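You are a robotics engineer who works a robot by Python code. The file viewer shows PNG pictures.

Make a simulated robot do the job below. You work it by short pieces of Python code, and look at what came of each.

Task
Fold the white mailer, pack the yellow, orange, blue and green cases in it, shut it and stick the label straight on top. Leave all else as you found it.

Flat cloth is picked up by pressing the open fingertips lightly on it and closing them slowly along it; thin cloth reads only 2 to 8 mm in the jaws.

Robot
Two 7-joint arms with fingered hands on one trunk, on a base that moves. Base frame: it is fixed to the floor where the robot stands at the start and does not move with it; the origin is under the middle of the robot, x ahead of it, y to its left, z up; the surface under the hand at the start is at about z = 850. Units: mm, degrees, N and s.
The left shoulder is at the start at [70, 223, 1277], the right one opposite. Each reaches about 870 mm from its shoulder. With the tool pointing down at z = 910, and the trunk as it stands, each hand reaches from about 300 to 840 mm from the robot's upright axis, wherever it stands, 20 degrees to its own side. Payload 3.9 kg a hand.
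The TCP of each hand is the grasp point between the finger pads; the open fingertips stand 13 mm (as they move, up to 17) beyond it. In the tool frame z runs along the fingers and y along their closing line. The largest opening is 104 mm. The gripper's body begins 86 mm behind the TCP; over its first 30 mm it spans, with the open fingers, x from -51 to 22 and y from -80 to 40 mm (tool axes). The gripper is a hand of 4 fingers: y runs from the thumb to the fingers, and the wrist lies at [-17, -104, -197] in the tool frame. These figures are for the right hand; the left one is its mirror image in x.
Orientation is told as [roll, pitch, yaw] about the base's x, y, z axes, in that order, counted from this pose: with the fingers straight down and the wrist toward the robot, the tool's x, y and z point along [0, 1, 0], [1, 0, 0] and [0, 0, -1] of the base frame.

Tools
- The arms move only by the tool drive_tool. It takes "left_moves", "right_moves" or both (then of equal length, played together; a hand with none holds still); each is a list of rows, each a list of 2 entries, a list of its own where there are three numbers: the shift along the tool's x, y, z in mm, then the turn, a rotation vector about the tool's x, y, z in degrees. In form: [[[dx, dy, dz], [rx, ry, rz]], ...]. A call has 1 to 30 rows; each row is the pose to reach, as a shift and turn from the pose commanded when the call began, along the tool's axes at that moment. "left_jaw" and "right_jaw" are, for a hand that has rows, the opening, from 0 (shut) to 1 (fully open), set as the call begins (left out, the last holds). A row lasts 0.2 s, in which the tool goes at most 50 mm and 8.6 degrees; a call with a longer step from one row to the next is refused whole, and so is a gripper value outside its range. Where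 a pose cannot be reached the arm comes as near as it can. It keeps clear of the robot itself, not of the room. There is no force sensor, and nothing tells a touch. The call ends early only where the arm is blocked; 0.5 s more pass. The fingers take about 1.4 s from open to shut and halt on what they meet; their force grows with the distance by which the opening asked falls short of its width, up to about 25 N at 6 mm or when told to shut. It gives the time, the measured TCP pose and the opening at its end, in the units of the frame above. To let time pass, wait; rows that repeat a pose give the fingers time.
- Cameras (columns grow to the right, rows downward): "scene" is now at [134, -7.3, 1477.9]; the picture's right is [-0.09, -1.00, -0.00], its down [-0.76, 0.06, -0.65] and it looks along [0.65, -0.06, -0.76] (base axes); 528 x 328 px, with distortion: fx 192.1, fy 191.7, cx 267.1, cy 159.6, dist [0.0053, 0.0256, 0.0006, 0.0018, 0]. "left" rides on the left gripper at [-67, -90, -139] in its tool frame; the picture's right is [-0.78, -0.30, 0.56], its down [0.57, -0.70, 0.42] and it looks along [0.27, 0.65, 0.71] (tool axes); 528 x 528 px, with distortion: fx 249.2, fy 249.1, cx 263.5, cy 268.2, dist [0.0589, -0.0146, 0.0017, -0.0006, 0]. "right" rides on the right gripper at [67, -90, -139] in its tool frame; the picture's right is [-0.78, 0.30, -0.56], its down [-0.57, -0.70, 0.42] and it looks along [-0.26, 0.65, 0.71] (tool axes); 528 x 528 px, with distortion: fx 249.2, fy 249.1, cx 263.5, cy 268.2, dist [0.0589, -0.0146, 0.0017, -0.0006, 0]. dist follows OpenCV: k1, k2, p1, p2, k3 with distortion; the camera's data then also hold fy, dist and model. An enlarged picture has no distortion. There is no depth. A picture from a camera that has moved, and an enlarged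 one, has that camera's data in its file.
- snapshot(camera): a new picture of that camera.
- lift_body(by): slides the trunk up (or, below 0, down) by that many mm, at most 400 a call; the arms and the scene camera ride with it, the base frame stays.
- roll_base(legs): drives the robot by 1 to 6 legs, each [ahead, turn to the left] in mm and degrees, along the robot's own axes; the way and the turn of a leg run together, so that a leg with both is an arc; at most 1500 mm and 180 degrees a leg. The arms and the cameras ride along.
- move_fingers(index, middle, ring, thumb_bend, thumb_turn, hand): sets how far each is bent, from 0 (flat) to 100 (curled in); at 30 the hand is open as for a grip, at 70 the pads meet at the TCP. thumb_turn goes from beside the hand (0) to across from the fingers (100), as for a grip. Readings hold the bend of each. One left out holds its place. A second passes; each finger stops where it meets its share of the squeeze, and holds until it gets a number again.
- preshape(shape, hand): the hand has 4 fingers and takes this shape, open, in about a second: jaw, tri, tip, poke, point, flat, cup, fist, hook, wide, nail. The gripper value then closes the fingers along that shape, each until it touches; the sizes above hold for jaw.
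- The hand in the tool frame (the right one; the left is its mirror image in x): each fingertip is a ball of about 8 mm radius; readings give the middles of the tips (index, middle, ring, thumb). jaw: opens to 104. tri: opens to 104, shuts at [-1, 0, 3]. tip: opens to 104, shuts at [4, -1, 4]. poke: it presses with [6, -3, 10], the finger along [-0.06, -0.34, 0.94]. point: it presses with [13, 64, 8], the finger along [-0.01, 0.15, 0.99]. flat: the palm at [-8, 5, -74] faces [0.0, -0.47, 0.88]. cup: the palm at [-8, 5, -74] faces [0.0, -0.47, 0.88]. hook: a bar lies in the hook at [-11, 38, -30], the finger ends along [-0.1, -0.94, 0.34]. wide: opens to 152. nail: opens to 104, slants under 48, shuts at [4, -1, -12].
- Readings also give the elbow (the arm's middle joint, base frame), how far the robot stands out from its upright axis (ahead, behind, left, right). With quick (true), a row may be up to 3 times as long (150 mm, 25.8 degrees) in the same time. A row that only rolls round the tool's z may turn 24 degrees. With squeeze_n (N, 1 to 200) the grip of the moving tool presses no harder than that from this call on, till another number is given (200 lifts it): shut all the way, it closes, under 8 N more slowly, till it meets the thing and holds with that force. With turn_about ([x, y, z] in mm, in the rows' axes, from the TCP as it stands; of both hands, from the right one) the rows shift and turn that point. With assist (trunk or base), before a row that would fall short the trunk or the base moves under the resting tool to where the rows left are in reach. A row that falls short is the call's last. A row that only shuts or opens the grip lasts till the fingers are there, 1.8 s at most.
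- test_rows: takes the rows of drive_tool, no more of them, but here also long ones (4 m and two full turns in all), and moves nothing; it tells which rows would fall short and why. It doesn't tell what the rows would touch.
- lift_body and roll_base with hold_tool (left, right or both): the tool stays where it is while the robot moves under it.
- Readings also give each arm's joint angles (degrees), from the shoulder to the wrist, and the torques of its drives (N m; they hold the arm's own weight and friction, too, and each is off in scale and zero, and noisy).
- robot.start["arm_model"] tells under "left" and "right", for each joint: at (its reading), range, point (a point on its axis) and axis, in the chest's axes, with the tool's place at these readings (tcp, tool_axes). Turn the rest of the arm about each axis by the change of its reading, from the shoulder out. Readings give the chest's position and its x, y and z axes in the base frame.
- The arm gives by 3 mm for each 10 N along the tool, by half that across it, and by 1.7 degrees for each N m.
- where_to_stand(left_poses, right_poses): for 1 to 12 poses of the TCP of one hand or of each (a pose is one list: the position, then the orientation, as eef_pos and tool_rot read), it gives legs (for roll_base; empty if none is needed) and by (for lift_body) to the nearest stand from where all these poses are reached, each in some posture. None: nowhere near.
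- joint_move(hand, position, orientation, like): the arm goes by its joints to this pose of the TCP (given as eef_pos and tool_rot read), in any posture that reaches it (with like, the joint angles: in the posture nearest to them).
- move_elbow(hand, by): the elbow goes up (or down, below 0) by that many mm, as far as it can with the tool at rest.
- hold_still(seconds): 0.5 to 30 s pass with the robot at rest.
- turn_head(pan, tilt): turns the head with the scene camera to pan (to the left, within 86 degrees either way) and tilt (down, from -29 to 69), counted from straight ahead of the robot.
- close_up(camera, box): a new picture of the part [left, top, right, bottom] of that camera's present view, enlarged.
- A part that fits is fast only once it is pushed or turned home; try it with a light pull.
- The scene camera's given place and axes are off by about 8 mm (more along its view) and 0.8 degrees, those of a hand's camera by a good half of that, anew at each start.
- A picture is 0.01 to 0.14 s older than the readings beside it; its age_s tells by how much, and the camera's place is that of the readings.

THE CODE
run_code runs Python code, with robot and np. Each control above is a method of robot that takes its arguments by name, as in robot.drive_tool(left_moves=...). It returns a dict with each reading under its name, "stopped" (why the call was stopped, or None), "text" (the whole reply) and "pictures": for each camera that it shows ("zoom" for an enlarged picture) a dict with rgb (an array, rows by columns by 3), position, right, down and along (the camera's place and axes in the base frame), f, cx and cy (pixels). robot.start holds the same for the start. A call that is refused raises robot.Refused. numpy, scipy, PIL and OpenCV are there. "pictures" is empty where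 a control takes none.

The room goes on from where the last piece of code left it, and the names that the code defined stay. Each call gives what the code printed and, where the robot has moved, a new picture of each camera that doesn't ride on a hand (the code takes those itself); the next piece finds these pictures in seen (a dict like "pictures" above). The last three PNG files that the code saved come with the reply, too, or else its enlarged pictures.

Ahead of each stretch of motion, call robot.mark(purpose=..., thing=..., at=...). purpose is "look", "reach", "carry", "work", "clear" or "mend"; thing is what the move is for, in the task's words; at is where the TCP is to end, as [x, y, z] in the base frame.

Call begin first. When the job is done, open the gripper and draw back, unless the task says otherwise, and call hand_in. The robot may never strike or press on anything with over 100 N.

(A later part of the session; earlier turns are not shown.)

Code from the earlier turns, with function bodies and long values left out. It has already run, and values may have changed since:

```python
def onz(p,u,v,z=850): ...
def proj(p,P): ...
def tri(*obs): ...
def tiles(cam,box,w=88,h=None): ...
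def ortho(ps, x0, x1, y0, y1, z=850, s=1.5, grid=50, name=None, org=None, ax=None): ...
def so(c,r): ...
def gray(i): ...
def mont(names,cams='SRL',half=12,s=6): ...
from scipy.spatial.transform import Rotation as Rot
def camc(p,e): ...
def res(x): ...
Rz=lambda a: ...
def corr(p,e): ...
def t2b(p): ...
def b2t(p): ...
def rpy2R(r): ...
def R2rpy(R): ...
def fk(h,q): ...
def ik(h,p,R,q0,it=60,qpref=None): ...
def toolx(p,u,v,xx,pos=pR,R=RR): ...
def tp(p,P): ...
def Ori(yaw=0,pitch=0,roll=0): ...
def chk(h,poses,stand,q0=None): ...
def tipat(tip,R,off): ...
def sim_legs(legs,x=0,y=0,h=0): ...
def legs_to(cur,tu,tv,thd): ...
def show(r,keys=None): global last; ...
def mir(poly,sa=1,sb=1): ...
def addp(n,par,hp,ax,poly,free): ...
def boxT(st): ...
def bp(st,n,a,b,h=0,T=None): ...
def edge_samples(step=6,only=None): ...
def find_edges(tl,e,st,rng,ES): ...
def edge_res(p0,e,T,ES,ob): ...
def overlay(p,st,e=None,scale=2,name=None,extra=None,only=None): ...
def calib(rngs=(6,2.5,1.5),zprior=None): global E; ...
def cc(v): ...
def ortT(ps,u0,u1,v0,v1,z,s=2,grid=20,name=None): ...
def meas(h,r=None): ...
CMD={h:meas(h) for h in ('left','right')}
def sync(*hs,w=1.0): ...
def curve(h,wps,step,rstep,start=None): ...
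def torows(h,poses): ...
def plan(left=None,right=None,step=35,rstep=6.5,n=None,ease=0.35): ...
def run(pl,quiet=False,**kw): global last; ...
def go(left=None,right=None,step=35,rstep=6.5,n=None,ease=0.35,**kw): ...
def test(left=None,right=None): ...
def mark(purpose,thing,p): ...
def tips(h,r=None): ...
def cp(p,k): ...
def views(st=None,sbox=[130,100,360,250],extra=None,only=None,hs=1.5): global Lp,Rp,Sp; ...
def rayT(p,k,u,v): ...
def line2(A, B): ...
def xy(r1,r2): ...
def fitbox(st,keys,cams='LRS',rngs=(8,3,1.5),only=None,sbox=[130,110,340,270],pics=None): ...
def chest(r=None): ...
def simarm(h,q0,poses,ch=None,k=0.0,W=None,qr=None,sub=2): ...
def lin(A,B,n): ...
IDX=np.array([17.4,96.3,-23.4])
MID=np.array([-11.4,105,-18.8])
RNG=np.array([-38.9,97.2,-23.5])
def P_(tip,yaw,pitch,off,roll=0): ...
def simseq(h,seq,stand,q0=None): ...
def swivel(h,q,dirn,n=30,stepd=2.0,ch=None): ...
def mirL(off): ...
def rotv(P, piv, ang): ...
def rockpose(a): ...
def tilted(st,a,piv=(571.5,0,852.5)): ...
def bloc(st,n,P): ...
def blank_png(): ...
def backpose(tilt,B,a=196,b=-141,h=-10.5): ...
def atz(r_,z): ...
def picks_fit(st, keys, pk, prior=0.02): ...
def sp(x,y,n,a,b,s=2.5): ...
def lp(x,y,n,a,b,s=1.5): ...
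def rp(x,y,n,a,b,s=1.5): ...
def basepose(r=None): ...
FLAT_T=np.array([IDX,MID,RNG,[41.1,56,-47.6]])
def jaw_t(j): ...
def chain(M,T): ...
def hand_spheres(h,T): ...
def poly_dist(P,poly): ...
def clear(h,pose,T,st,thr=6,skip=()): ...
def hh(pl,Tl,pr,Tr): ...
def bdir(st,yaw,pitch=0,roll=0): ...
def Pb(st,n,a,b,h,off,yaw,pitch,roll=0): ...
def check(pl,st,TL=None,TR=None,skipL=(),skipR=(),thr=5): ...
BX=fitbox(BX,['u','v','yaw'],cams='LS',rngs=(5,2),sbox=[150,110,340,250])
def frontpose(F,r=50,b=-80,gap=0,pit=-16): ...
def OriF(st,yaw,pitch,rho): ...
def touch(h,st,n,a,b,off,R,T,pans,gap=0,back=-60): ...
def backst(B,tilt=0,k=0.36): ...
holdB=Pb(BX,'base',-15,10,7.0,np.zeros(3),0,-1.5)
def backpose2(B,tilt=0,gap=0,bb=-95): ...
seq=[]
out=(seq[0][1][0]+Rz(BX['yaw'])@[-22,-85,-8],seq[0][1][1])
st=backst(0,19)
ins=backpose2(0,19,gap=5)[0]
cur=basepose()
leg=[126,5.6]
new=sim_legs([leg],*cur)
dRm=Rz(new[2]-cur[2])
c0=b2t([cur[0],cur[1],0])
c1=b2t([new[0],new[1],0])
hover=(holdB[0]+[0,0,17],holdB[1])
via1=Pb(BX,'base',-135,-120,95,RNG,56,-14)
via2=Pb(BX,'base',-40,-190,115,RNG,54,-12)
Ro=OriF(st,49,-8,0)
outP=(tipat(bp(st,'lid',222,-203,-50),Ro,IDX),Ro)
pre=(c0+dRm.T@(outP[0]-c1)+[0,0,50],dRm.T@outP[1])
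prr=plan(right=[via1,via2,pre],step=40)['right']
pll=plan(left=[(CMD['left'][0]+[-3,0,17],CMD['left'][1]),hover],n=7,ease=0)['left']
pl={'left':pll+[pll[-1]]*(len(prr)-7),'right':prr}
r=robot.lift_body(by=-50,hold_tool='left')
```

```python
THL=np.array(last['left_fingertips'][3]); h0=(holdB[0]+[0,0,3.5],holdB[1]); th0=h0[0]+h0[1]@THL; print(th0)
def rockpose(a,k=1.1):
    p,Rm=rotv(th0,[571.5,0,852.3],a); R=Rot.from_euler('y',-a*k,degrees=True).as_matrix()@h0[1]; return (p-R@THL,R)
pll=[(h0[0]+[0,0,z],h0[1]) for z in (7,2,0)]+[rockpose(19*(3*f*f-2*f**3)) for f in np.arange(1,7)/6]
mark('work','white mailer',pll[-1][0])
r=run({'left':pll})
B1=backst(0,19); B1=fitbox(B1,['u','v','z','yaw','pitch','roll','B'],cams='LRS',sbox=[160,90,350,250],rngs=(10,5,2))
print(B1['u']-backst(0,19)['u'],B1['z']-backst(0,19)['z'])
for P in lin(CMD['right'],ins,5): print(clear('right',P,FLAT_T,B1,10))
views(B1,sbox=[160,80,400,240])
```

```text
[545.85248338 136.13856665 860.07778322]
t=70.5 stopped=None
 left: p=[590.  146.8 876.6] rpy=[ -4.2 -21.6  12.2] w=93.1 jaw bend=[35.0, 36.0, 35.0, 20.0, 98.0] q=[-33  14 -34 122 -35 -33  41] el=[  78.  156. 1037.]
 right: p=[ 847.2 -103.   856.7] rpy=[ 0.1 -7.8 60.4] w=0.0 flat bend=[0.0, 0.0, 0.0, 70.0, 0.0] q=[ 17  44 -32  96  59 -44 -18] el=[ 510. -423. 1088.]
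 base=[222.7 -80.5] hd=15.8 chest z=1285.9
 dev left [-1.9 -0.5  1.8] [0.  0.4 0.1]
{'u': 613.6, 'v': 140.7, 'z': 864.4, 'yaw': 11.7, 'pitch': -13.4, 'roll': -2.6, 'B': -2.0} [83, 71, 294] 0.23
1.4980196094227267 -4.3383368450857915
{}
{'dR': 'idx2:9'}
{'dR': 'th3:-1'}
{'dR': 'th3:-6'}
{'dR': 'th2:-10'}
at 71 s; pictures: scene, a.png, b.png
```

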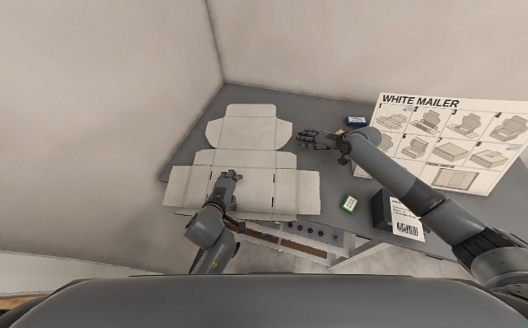

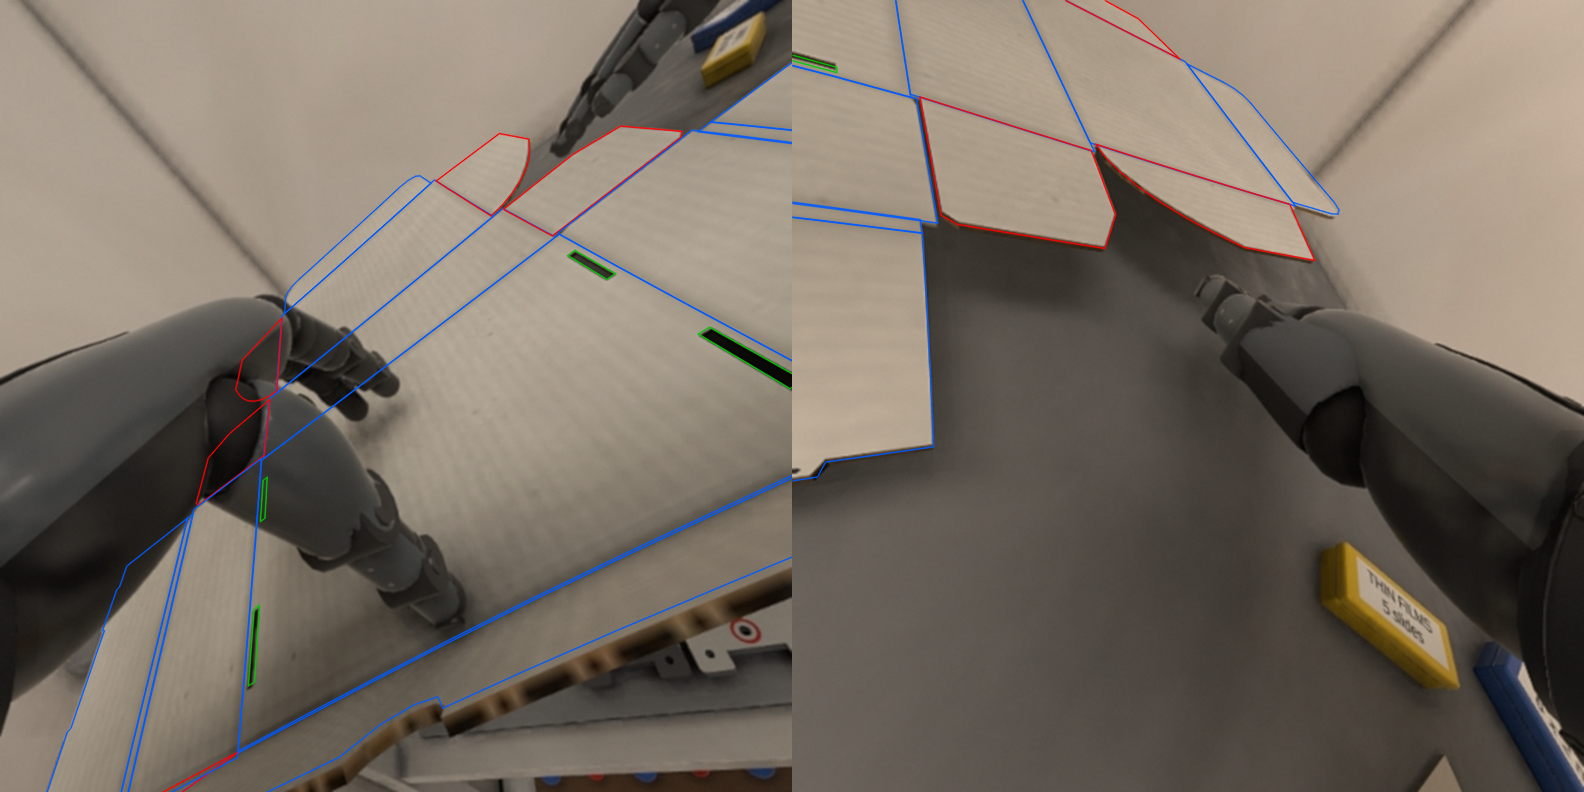

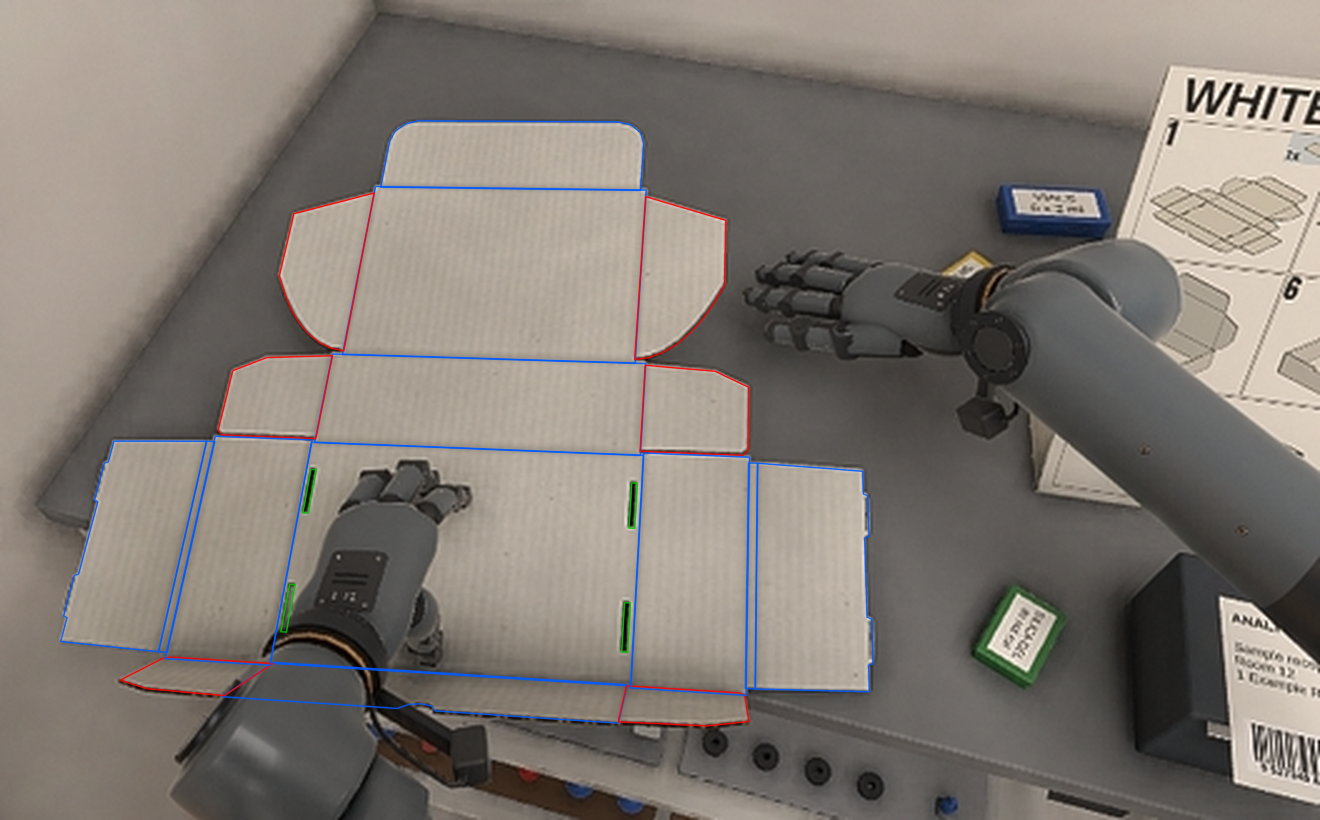

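```python
print(last['left_fingertips'],last['left_joint torques'],bloc(B1,'base',tips('left')).round(1))
def tilt2(t,**kw):
    p,Rm=rotv([BX['u'],BX['v'],BX['z']],(571.5,0,852.5),t); e=Rot.from_matrix(Rz(-BX['yaw'])@Rm@Rz(BX['yaw'])).as_euler('xyz',degrees=True)
    return dict(BX,u=p[0],z=p[2],roll=e[0],pitch=e[1],yaw=BX['yaw']+e[2],**kw)
def backst(B,tilt=0,k=0.36):
    st=tilt2(tilt); fl=np.clip(B/40,0,1); st.update(B=B,lid=k*50*fl,dR=8*fl); return st
def backpose2(B,tilt=0,gap=0,bb=-97):
    st=backst(B,tilt,0.36); A=B+tilt+st['lid']; st['dR']=14*np.clip(B/30,0,1)*np.interp(A,[100,130],[1,.3])
    R=OriF(st,np.interp(A,[15,45,90,125],[70,71,84,88]),np.interp(A,[15,45,90,125],[-17,-13,-12,-6]),np.interp(A,[15,80,125],[0,0,52]))
    return touch('right',st,'lid',np.interp(A,[15,45,90,135],[216,212,200,194]),bb,IDX,R,FLAT_T,('lid','dR','B','eBR'),gap)+(st,)
ins,w,st=backpose2(-2,13.6,gap=3); print(w,clear('right',ins,FLAT_T,B1,10))
Rm_=OriF(B1,56,-15,0); mid=(tipat(bp(B1,'lid',218,-160,-40),Rm_,IDX),Rm_)
pr=plan(right=[mid,ins],step=22)['right']
for P in pr: print(clear('right',P,FLAT_T,B1,8))
sched=[(3,12),(10,9),(18,6),(26,3),(34,0),(42,0)]
for B,t in sched:
    ps,w,st=backpose2(B,t); print(B,t,w,clear('right',ps,FLAT_T,st,8),ps[0].round())
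test(right=[mid,ins]+[backpose2(B,t)[0] for B,t in sched]+[backpose2(B)[0] for B in (70,90,113)])
```

```text
[[-11.4, 52.8, 3.6], [10.7, 52.5, 4.1], [34.5, 53.1, 0.9], [-0.6, -53.7, 3.7]] [-0.24, -0.8, -0.01, 7.01, -0.73, 0.58, 0.06] [[ 33.8  -1.5  21.4]
 [ 33.6  20.3  20.4]
 [ 33.8  43.9  23. ]
 [-70.2   8.9   6. ]]
dR:th2 {'eBR': 'th1:3', 'dR': 'th2:3', 'sheet': 'wrist:13'}
{}
{}
{}
{'eBR': 'th1:6', 'sheet': 'wrist:17'}
{'eBR': 'th1:4', 'dR': 'th3:7', 'sheet': 'wrist:12'}
{'eBR': 'th1:3', 'dR': 'th2:3', 'sheet': 'wrist:13'}
3 12 dR:th2 {'eBR': 'th1:5', 'dR': 'th2:0', 'sheet': 'wrist:14'} [855.   0. 834.]
10 9 dR:th2 {'dR': 'th2:0', 'sheet': 'wrist:17'} [858.   0. 837.]
18 6 dR:th2 {'dR': 'th2:0'} [861.  -0. 843.]
26 3 dR:th2 {'dR': 'th2:0'} [861.  -1. 850.]
34 0 dR:th2 {'dR': 'th2:0'} [860.  -3. 859.]
42 0 dR:th2 {'dR': 'th2:0'} [854.  -4. 880.]
every row is in reach
right fingertips at the last pose, as now bent (base frame): [[652.0, -152.0, 961.0], [670.0, -153.0, 937.0], [684.0, -172.0, 920.0], [633.0, -185.0, 997.0]]
at 71 s; pictures: scene
```

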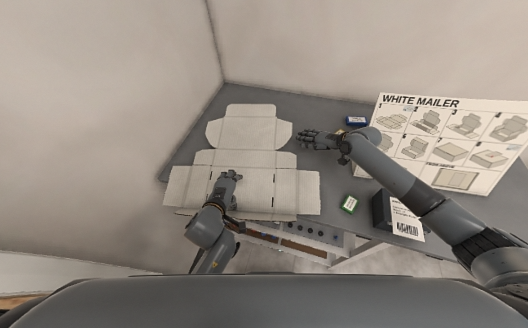

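```python
def corot(P,t,dz=0):
    p,Rm=rotv(P[0],(571.5,0,852.5),t); return (p+[0,0,dz],Rm@P[1])
holdB=(holdB[0]+[-0.5,0,0],holdB[1])
pll=lin(CMD['left'],corot(holdB,14,1.5),len(pr))
mark('reach','white mailer',ins[0])
r=run({'left':pll,'right':pr},quiet=True)
B1=fitbox(B1,['u','v','z','yaw','pitch','roll','B'],cams='LS',sbox=[160,90,350,250],rngs=(6,2)); print(clear('right',meas('right'),FLAT_T,B1,8))
if abs(B1['yaw']-11.7)<2.5 and not r['stopped']:
    sch=sched+[(50,0),(58,0),(65,0),(70,0)]
    pll=[corot(holdB,t,-1+2.5*t/14) for B,t in sch]; prr=[backpose2(B,t)[0] for B,t in sch]
    mark('work','white mailer',prr[-1][0])
    r=run({'left':pll,'right':prr})
    views(backpose2(70)[2],sbox=[150,70,390,230])
else: views(B1)
```

```text
dev left [0.2 0.7 1.7] [-0.2  0.1 -0.2]
 dev right [-1.2  1.2  1. ] [ 0.2 -0.  -0.2]
{'u': 613.4, 'v': 140.7, 'z': 865.8, 'yaw': 11.9, 'pitch': -13.8, 'roll': -2.9, 'B': -1.3} [81, 317] 0.2
{'eBR': 'th1:3', 'dR': 'th2:6', 'sheet': 'wrist:14'}
t=74.8 stopped=None
 left: p=[599.1 147.4 865.5] rpy=[ 0.3 -2.1 11.1] w=90.4 jaw bend=[35.0, 36.0, 35.0, 35.0, 98.0] q=[-18  14 -36 123 -18 -66  31] el=[ 147.  186. 1007.]
 right: p=[787.5 -17.1 925.2] rpy=[  9.2 -11.9  89.9] w=0.0 flat bend=[0.0, 0.0, 0.0, 33.0, 0.0] q=[ 32  42 -35  92  92 -63 -43] el=[ 565. -387. 1114.]
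 base=[222.8 -80.5] hd=15.8 chest z=1285.5
 dev left [1.4 0.2 4.8] [ 0.4 -0.5 -0.2]
 dev right [-0.7  0.1 -0.1] [ 0.2  0.1 -0.4]
at 75 s; pictures: scene, a.png, b.png
```

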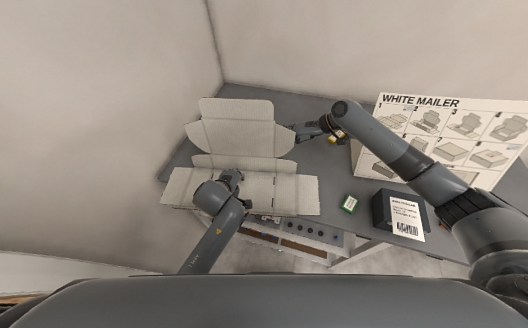

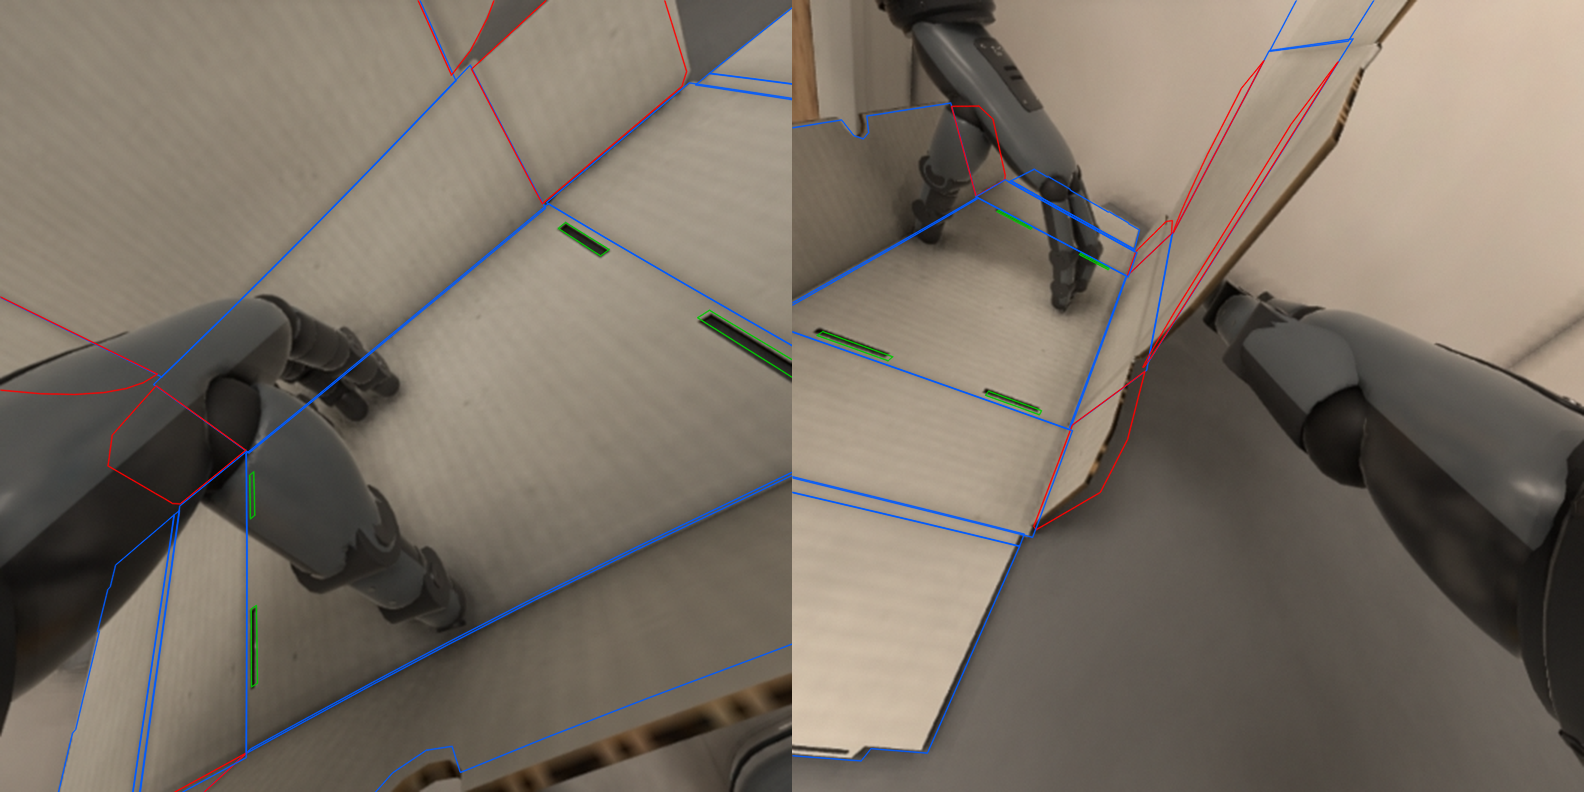

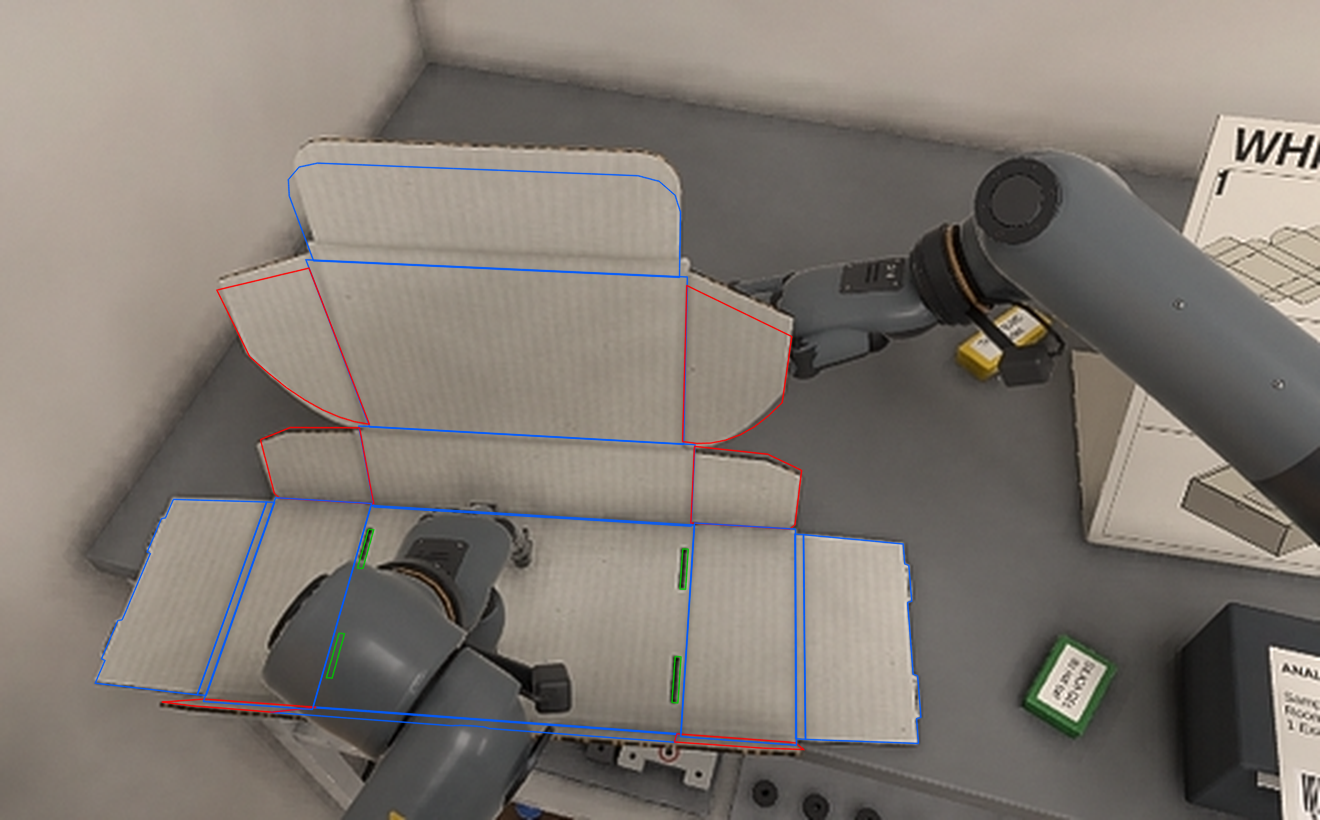

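```python
B3=backpose2(70)[2]
B3=picks_fit(B3,['u','v','yaw','F','B','lid','dR','dL'],[sp(904,544,'iR',74.7,-277.1),sp(918,742,'iR',-74.7,-277.1),sp(97,682,'iL',-74.7,277.1),sp(173,498,'iL',74.7,277.1),sp(161,705,'eFL',-136.6,197.4),sp(800,752,'eFR',-136.6,-197.4),lp(460,775,'F',-154.2,-11.5),
 sp(802,472,'eBR',136.6,-197.4),sp(257,443,'eBL',136.6,197.4),sp(794,319,'dR',282.2,-177.9),sp(217,280,'dL',282.2,177.9),sp(688,260,'lid',310.5,-113),sp(307,242,'lid',310.5,113),rp(1381,46,'lid',310.5,-113),rp(1358,68,'dR',282.2,-177.9),rp(1140,358,'B',153.5,-121)])
print(last['right_fingertips'],bloc(B3,'lid',tips('right')).round(1),bloc(B3,'base',tips('left')).round(1),last['right_joint torques'])
```

```text
{'u': 616.2, 'v': 140.7, 'yaw': 11.3, 'F': 64.2, 'B': 76.3, 'lid': 5.2, 'dR': 14.0, 'dL': 1.6} [ 1.7  0.5  1.4  0.3  0.9  1.6  1.5  1.8  0.1  2.6  1.   1.2  2.4  2.7 12.5  3. ]
[[16.5, 95.3, -24.0], [-11.9, 105.5, -19.6], [-38.4, 96.3, -24.4], [41.1, 56.0, -47.6]] [[ 203.3  -98.3  -36.9]
 [ 201.1  -92.2  -66.3]
 [ 203.3 -106.3  -90.5]
 [ 217.2 -137.    -6.1]] [[ 37.   -1.6   9.1]
 [ 36.7  20.3   8.5]
 [ 37.3  43.7  12. ]
 [-68.4  10.5   6.1]] [15.58, 5.11, 8.59, 5.5, 0.31, 0.08, 0.13]
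at 75 s; pictures: none, as the robot has not moved
```

```python
BX.update(u=616,v=140.7,yaw=11.3,F=64)
def backpose3(B,gap=0,lid=None,st0=None):
    st=dict(st0 or BX,B=B,lid=5 if lid is None else lid,dR=np.interp(B,[76,95,110],[14,10,2]))
    R=OriF(st,np.interp(B,[76,100,120,175],[82,90,93,88]),np.interp(B,[76,120,175],[-12,-5,-2]),np.interp(B,[76,95,118,140,175],[9,32,52,45,36]))
    a=np.interp(B,[76,100,120,140,175],[203,197,193,190,186])
    return touch('right',st,'B',a,np.interp(B,[76,110],[-98,-88]),IDX,R,FLAT_T,('lid','dR','B','eBR'),gap)+(st,)
for B in (80,88,96,104,112,120,130,140,155,170):
    ps,w,st=backpose3(B); print(B,w,clear('right',ps,FLAT_T,st,7),bloc(st,'B',ps[0]+FLAT_T@ps[1].T)[[0,2]].round().tolist(),clear('left',meas('left'),jaw_t(.87),st,6,('base','F')) if B<135 else '')
Bs=(82,89,96,103,109,114,118,120); prr=[backpose3(B)[0] for B in Bs]
Q=[CMD['right']]+prr; print([(round(np.linalg.norm(Q[i+1][0]-Q[i][0])),round(np.degrees(Rot.from_matrix(Q[i+1][1]@Q[i][1].T).magnitude()),1)) for i in range(len(prr))])
```

```text
80 dR:th2 {'dR': 'th2:0'} [[202.0, -97.0, -33.0], [199.0, -106.0, -87.0]] {'table': 'mid3:2'}
88 dR:th2 {'dR': 'th2:0'} [[200.0, -94.0, -25.0], [181.0, -104.0, -77.0]] {'table': 'mid3:2'}
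96 dR:th3 {'dR': 'th3:0'} [[198.0, -92.0, -17.0], [165.0, -102.0, -60.0]] {'table': 'mid3:2'}
104 dR:th3 {'lid': 'idx3:4', 'dR': 'th3:0'} [[196.0, -90.0, -10.0], [154.0, -101.0, -44.0]] {'table': 'mid3:2'}
112 lid:idx3 {'lid': 'idx3:0', 'dR': 'th3:4'} [[195.0, -88.0, -6.0], [145.0, -101.0, -28.0]] {'B': 'mid1:5', 'table': 'mid3:2'}
120 lid:idx3 {'B': 'mid3:4', 'lid': 'idx3:0', 'dR': 'idx2:6'} [[193.0, -88.0, -6.0], [140.0, -102.0, -18.0]] {'B': 'mid1:-5', 'lid': 'mid1:-4', 'table': 'mid3:2'}
130 lid:mid3 {'B': 'mid3:3', 'lid': 'mid3:0'} [[192.0, -88.0, -10.0], [138.0, -102.0, -14.0]] {'B': 'idx2:-10', 'lid': 'wrist:-21', 'tuck': 'wrist:-37', 'table': 'mid3:2'}
140 lid:mid3 {'B': 'mid3:2', 'lid': 'mid3:0'} [[190.0, -88.0, -13.0], [136.0, -102.0, -12.0]] 
155 B:rng3 {'B': 'rng3:0', 'lid': 'mid3:3', 'eBR': 'rng3:7'} [[188.0, -88.0, -22.0], [136.0, -103.0, -10.0]] 
170 B:rng3 {'B': 'rng3:0'} [[187.0, -88.0, -32.0], [138.0, -103.0, -10.0]] 
[(21, np.float64(6.9)), (29, np.float64(8.2)), (28, np.float64(7.8)), (24, np.float64(5.8)), (20, np.float64(5.1)), (12, np.float64(4.2)), (9, np.float64(3.4)), (3, np.float64(0.9))]
at 75 s; pictures: none, as the robot has not moved
```

```python
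TLa=jaw_t(.87); TLa[3]=[58,30,-58]
ML=np.array([10.9,52.5,4.0])
def leanpose(ang,back=0,dz=0):
    c=CMD0L[0]+CMD0L[1]@ML; R=CMD0L[1]@Rot.from_rotvec([np.radians(-ang),0,0]).as_matrix()
    return (c+Rz(BX['yaw'])@[-back-8*np.radians(ang),0,dz]-R@ML,R)
CMD0L=CMD['left']
print(R2rpy(leanpose(22)[1]))
for ang,back,dz in ((20,0,3),(26,0,3),(22,55,14),(26,50,16),(22,62,10)):
    P=leanpose(ang,back,dz); print(ang,back,dz)
    for B,l in ((128,5),(134,5),(140,0),(150,-10),(160,-22),(170,-32),(175,-40)):
        print('   ',B,l,clear('left',P,TLa,dict(BX,B=B,lid=l),3,('base',)))
        if back==0 and B>=140: break
simseq('left',[('lean',leanpose(24)),('back',leanpose(24,58,16))],None)
```

```text
[  0.         -23.5         11.29275446]
20 0 3
    128 5 {'F': 'palm:1', 'table': 'mid3:-0'}
    134 5 {'F': 'palm:1', 'B': 'mid2:-3', 'lid': 'mid1:-5', 'table': 'mid3:-0'}
    140 0 {'F': 'palm:1', 'B': 'mid2:-10', 'lid': 'rng1:-11', 'table': 'mid3:-0'}
26 0 3
    128 5 {'F': 'palm:-13', 'table': 'mid3:-0'}
    134 5 {'F': 'palm:-13', 'B': 'mid2:2', 'lid': 'mid1:0', 'table': 'mid3:-0'}
    140 0 {'F': 'palm:-13', 'B': 'mid2:-5', 'lid': 'mid1:-8', 'table': 'mid3:-0'}
22 55 14
    128 5 {'F': 'th1:-8'}
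    134 5 {'F': 'th1:-8'}
    140 0 {'F': 'th1:-8'}
    150 -10 {'F': 'th1:-8', 'lid': 'mid1:3'}
    160 -22 {'F': 'th1:-8', 'lid': 'mid1:-7'}
    170 -32 {'F': 'th1:-8', 'lid': 'rng1:-11'}
    175 -40 {'F': 'th1:-8', 'lid': 'mid1:-11'}
26 50 16
    128 5 {'F': 'th1:-11'}
    134 5 {'F': 'th1:-11'}
    140 0 {'F': 'th1:-11'}
    150 -10 {'F': 'th1:-11', 'lid': 'mid1:1'}
    160 -22 {'F': 'th1:-11', 'lid': 'mid1:-9'}
    170 -32 {'F': 'th1:-11', 'lid': 'mid1:-11'}
    175 -40 {'F': 'th1:-11', 'lid': 'mid1:-11'}
22 62 10
    128 5 {'F': 'palm:-10'}
    134 5 {'F': 'palm:-10'}
    140 0 {'F': 'palm:-10'}
    150 -10 {'F': 'palm:-10'}
    160 -22 {'F': 'palm:-10', 'lid': 'mid1:0'}
    170 -32 {'F': 'palm:-10', 'lid': 'mid1:-11'}
    175 -40 {'F': 'palm:-10', 'lid': 'mid2:-11'}
  lean     q=[-35   7 -30 110 -53 -21  51] el=[  82.  122. 1034.] e=0
  back     q=[-48   6 -31 118 -60 -15  52] el=[  32.   89. 1075.] e=0
at 75 s; pictures: none, as the robot has not moved
```

```python
mark('work','white mailer',backpose3(125)[0][0])
r=robot.move_fingers(hand='left',thumb_turn=0,thumb_bend=30); show(r); print(r['left_fingertips'],bloc(BX,'base',tips('left')).round(1))
views(B3,sbox=[150,70,390,230])
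```

```text
t=76.2 stopped=None
 left: p=[598.3 147.4 863. ] rpy=[ 0.3 -2.1 11.3] w=121.0 fingers bend=[35.0, 36.0, 35.0, 2.0, 68.0] q=[-18  14 -36 122 -18 -65  31] el=[ 145.  180. 1010.]
 right: p=[787.7 -17.2 925.2] rpy=[  9.2 -11.9  90. ] w=0.0 flat bend=[0.0, 0.0, 0.0, 33.0, 0.0] q=[ 32  42 -35  92  92 -63 -44] el=[ 567. -387. 1114.]
 base=[222.7 -80.5] hd=15.8 chest z=1285.5
[[-11.4, 52.8, 3.6], [11.5, 52.0, 2.9], [34.5, 53.1, 0.9], [-44.1, -78.5, -15.2]] [[ 36.4  -1.4   6.6]
 [ 35.6  21.2   7.4]
 [ 36.6  43.9   9.5]
 [-93.8 -33.7  20.2]]
at 76 s; pictures: scene, a.png, b.png
```

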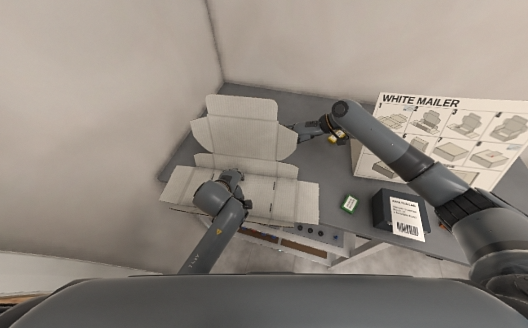

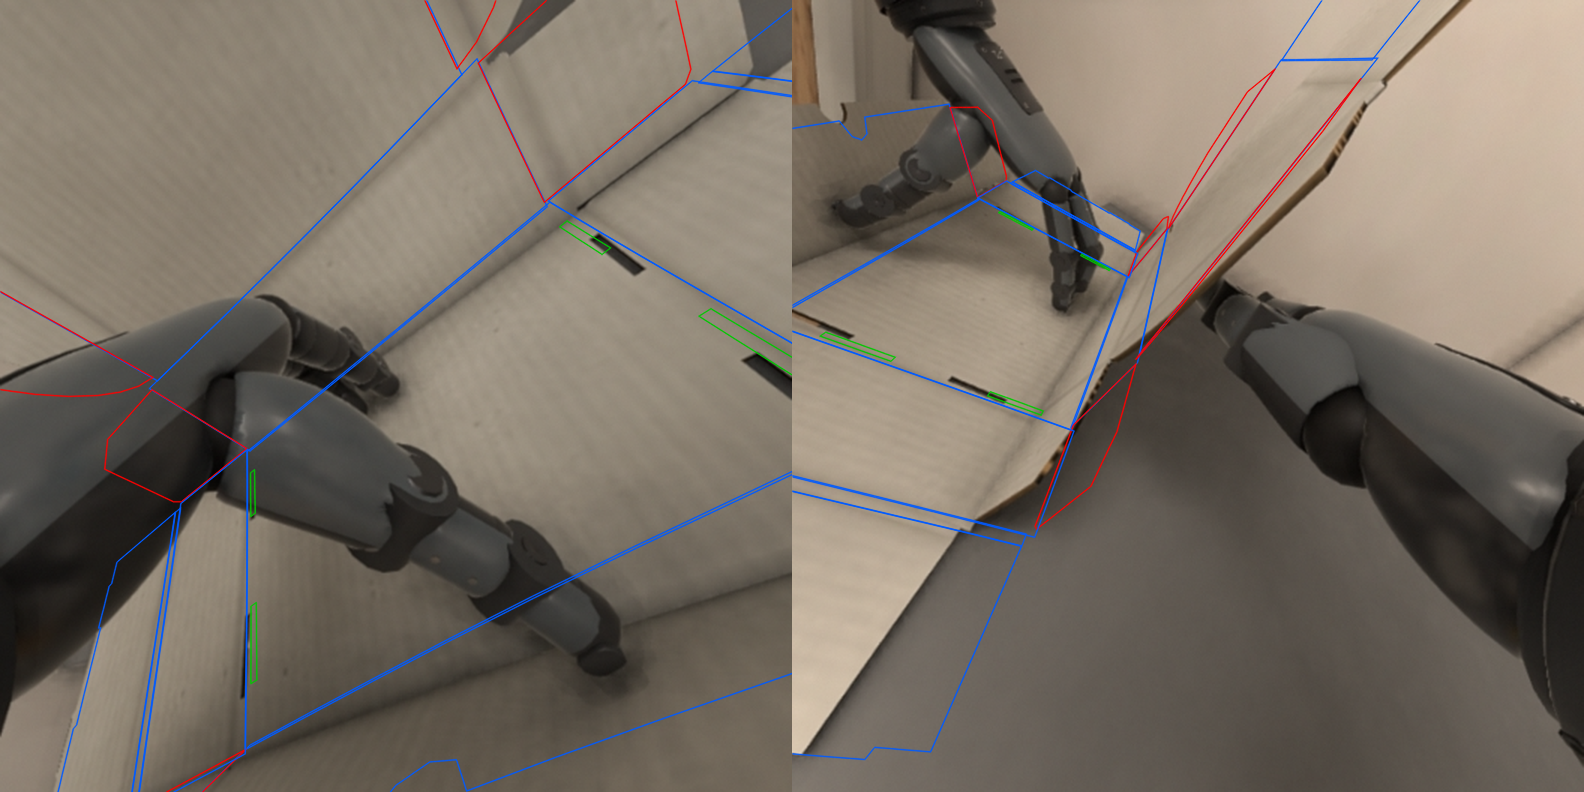

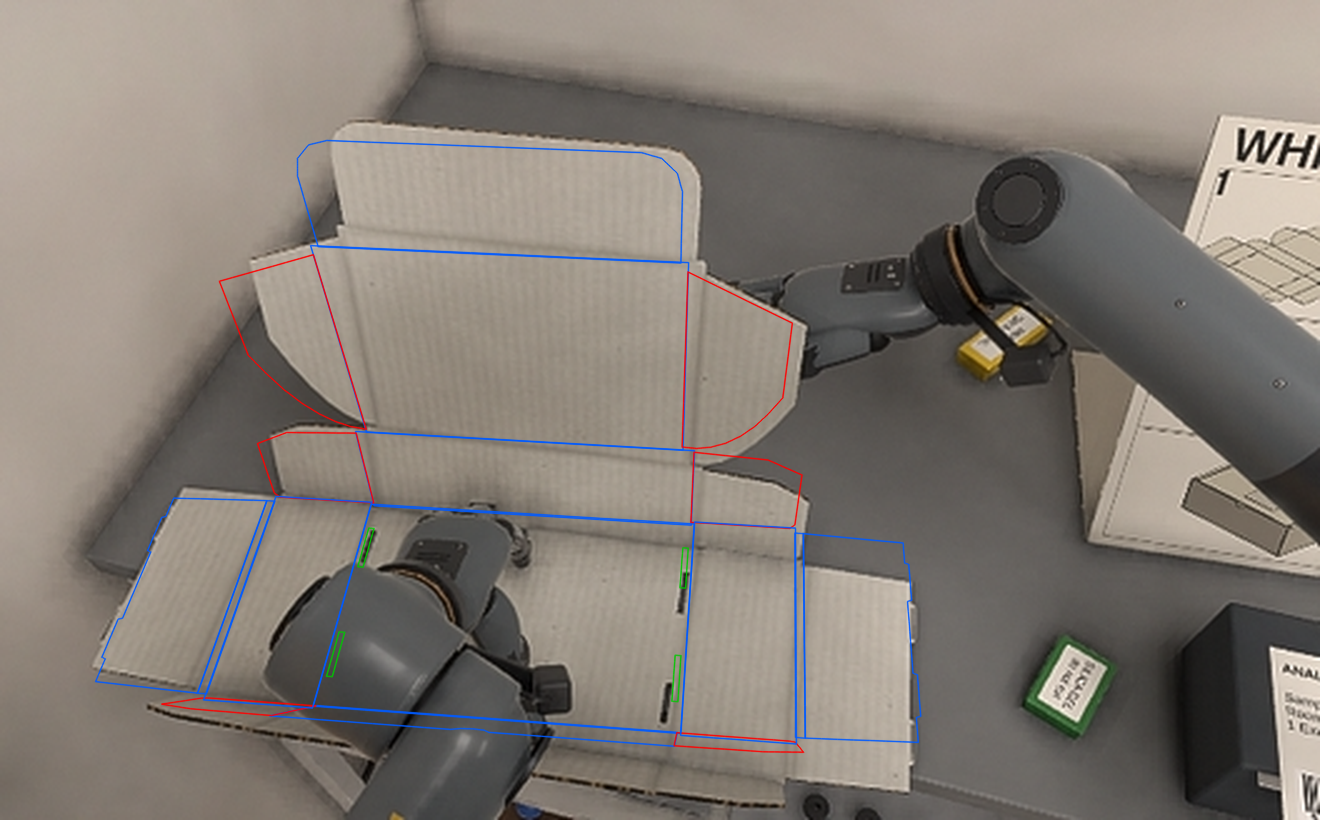

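```python
mark('mend','white mailer',meas('left')[0])
r=robot.move_fingers(hand='left',thumb_turn=0,thumb_bend=70); show(r); print(r['left_fingertips'])
views(None,sbox=[150,70,390,240])
```

```text
t=77.5 stopped=None
 left: p=[598.2 147.2 863. ] rpy=[ 0.3 -2.1 11.3] w=81.6 fingers bend=[35.0, 36.0, 35.0, 39.0, 30.0] q=[-18  14 -36 122 -18 -65  31] el=[ 145.  180. 1010.]
 right: p=[787.7 -17.5 925.1] rpy=[  9.2 -11.9  90. ] w=0.0 flat bend=[0.0, 0.0, 0.0, 33.0, 0.0] q=[ 32  42 -35  92  92 -63 -44] el=[ 567. -387. 1114.]
 base=[222.7 -80.5] hd=15.8 chest z=1285.5
[[-11.4, 52.8, 3.6], [11.5, 52.0, 2.9], [34.5, 53.1, 0.9], [-80.5, -5.1, -29.3]]
at 77 s; pictures: scene, a.png, b.png
```

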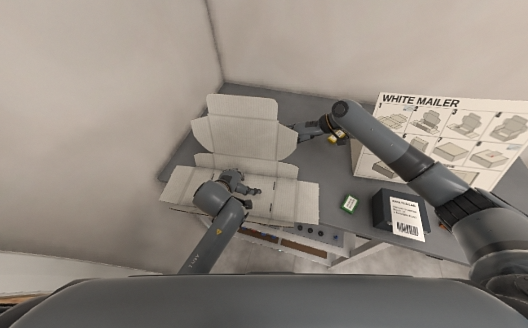

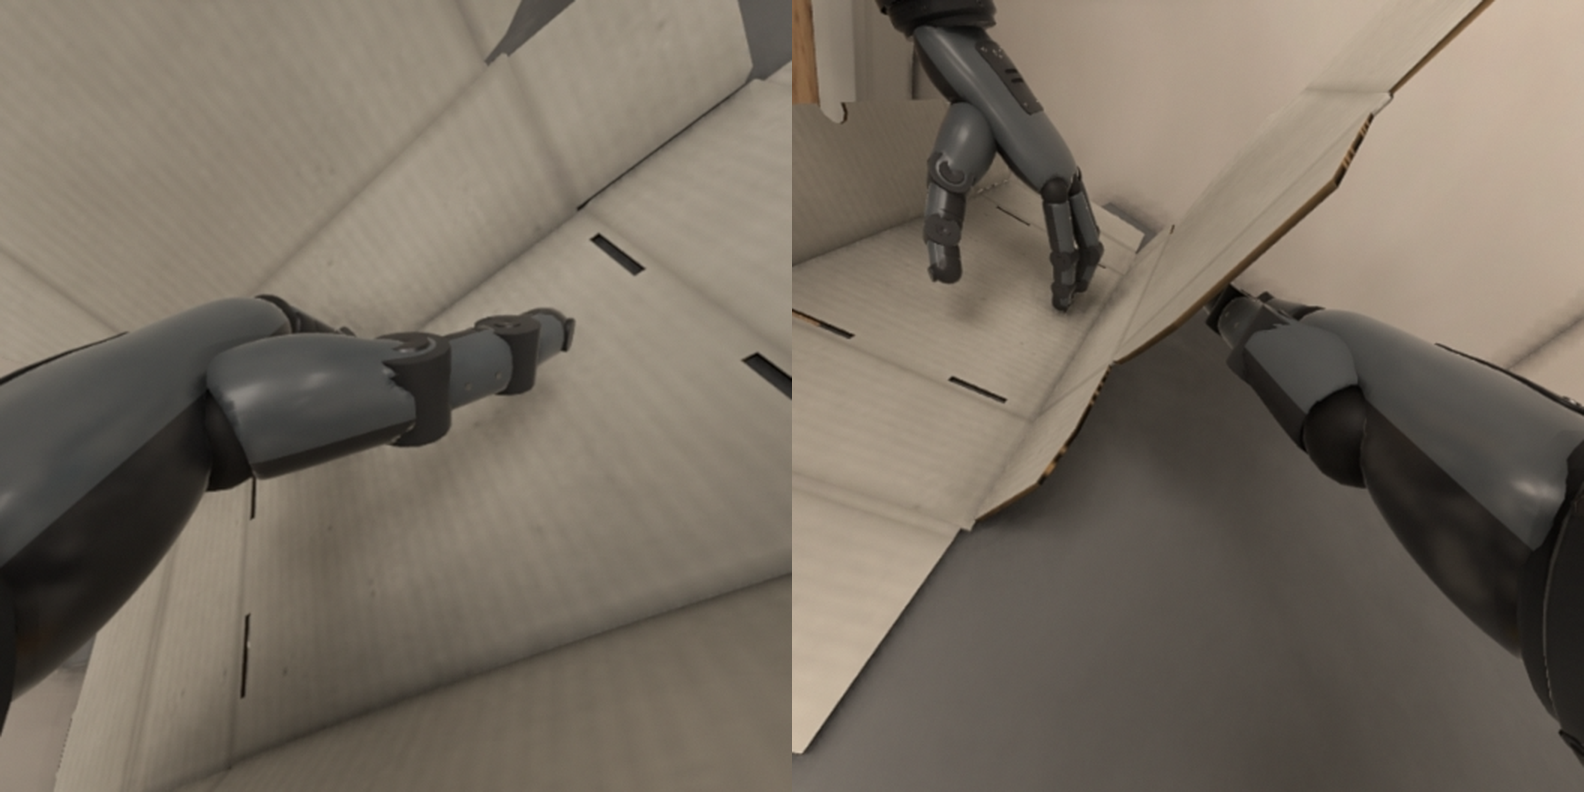

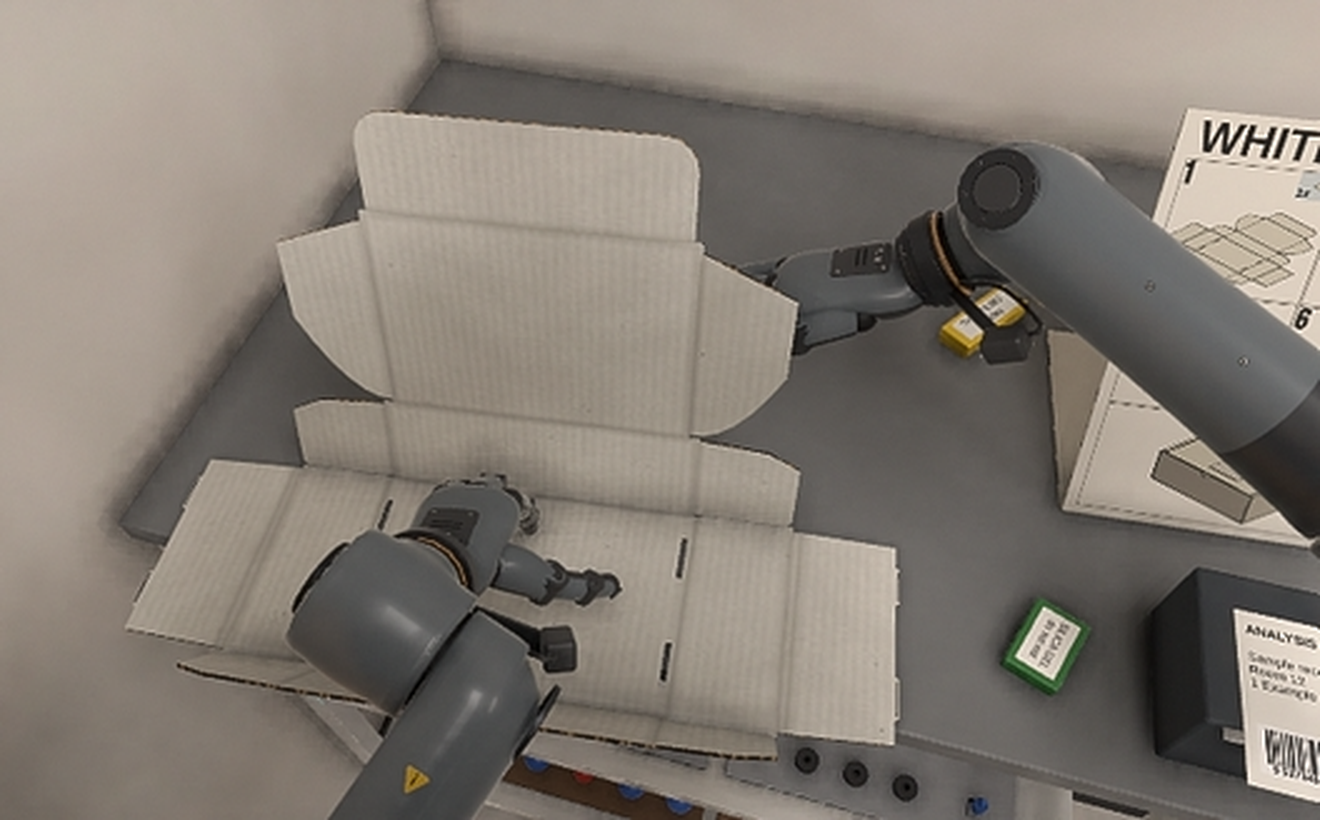

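```python
B3=picks_fit(B3,['u','v','yaw','F','B','lid','dR','dL'],[sp(896,547,'iR',74.7,-277.1),sp(893,744,'iR',-74.7,-277.1),sp(126,628,'iL',-74.7,277.1),sp(210,460,'iL',74.7,277.1),sp(177,665,'eFL',-136.6,197.4),sp(776,756,'eFR',-136.6,-197.4),
 sp(800,469,'eBR',136.6,-197.4),sp(294,408,'eBL',136.6,197.4),sp(798,304,'dR',282.2,-177.9),sp(276,243,'dL',282.2,177.9),sp(703,243,'lid',310.5,-113),sp(359,210,'lid',310.5,113),rp(1391,95,'lid',310.5,-113),rp(1112,363,'B',153.5,-121),lp(488,64,'lid',153.5,-113),rp(803,754,'iR',74.7,-277.1)])
r=robot.test_rows(left_moves=[[[0,0,0],[0,0,0]]]); k=[k for k in r if 'fingertips' in k][0]; pl_,Rl_=meas('left'); print(((b2t(np.array(r[k]))-pl_)@Rl_).round())
print(bloc(B3,'lid',tips('right')).round(1),bloc(B3,'base',tips('left')).round(1))
views(B3,sbox=[150,70,390,240])
```

```text
{'u': 604.7, 'v': 139.9, 'yaw': 6.9, 'F': 58.5, 'B': 69.1, 'lid': 4.7, 'dR': 9.8, 'dL': 1.3} [0.6 0.9 0.6 1.4 0.8 1.3 1.2 0.5 0.4 0.7 1.6 1.3 0.8 1.6 2.2 1.1]
[[-11.  52.   8.]
 [ 12.  52.   7.]
 [ 35.  53.   5.]
 [-79.  -5. -27.]]
[[ 212.9  -88.4  -38.3]
 [ 214.5  -80.1  -67.1]
 [ 220.3  -92.2  -91.8]
 [ 222.6 -128.5   -9.4]] [[ 47.5   0.8   6.6]
 [ 44.9  23.2   7.4]
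 [ 44.2  45.9   9.5]
 [ -5.4 -71.8  36.6]]
at 77 s; pictures: scene, a.png, b.png
```

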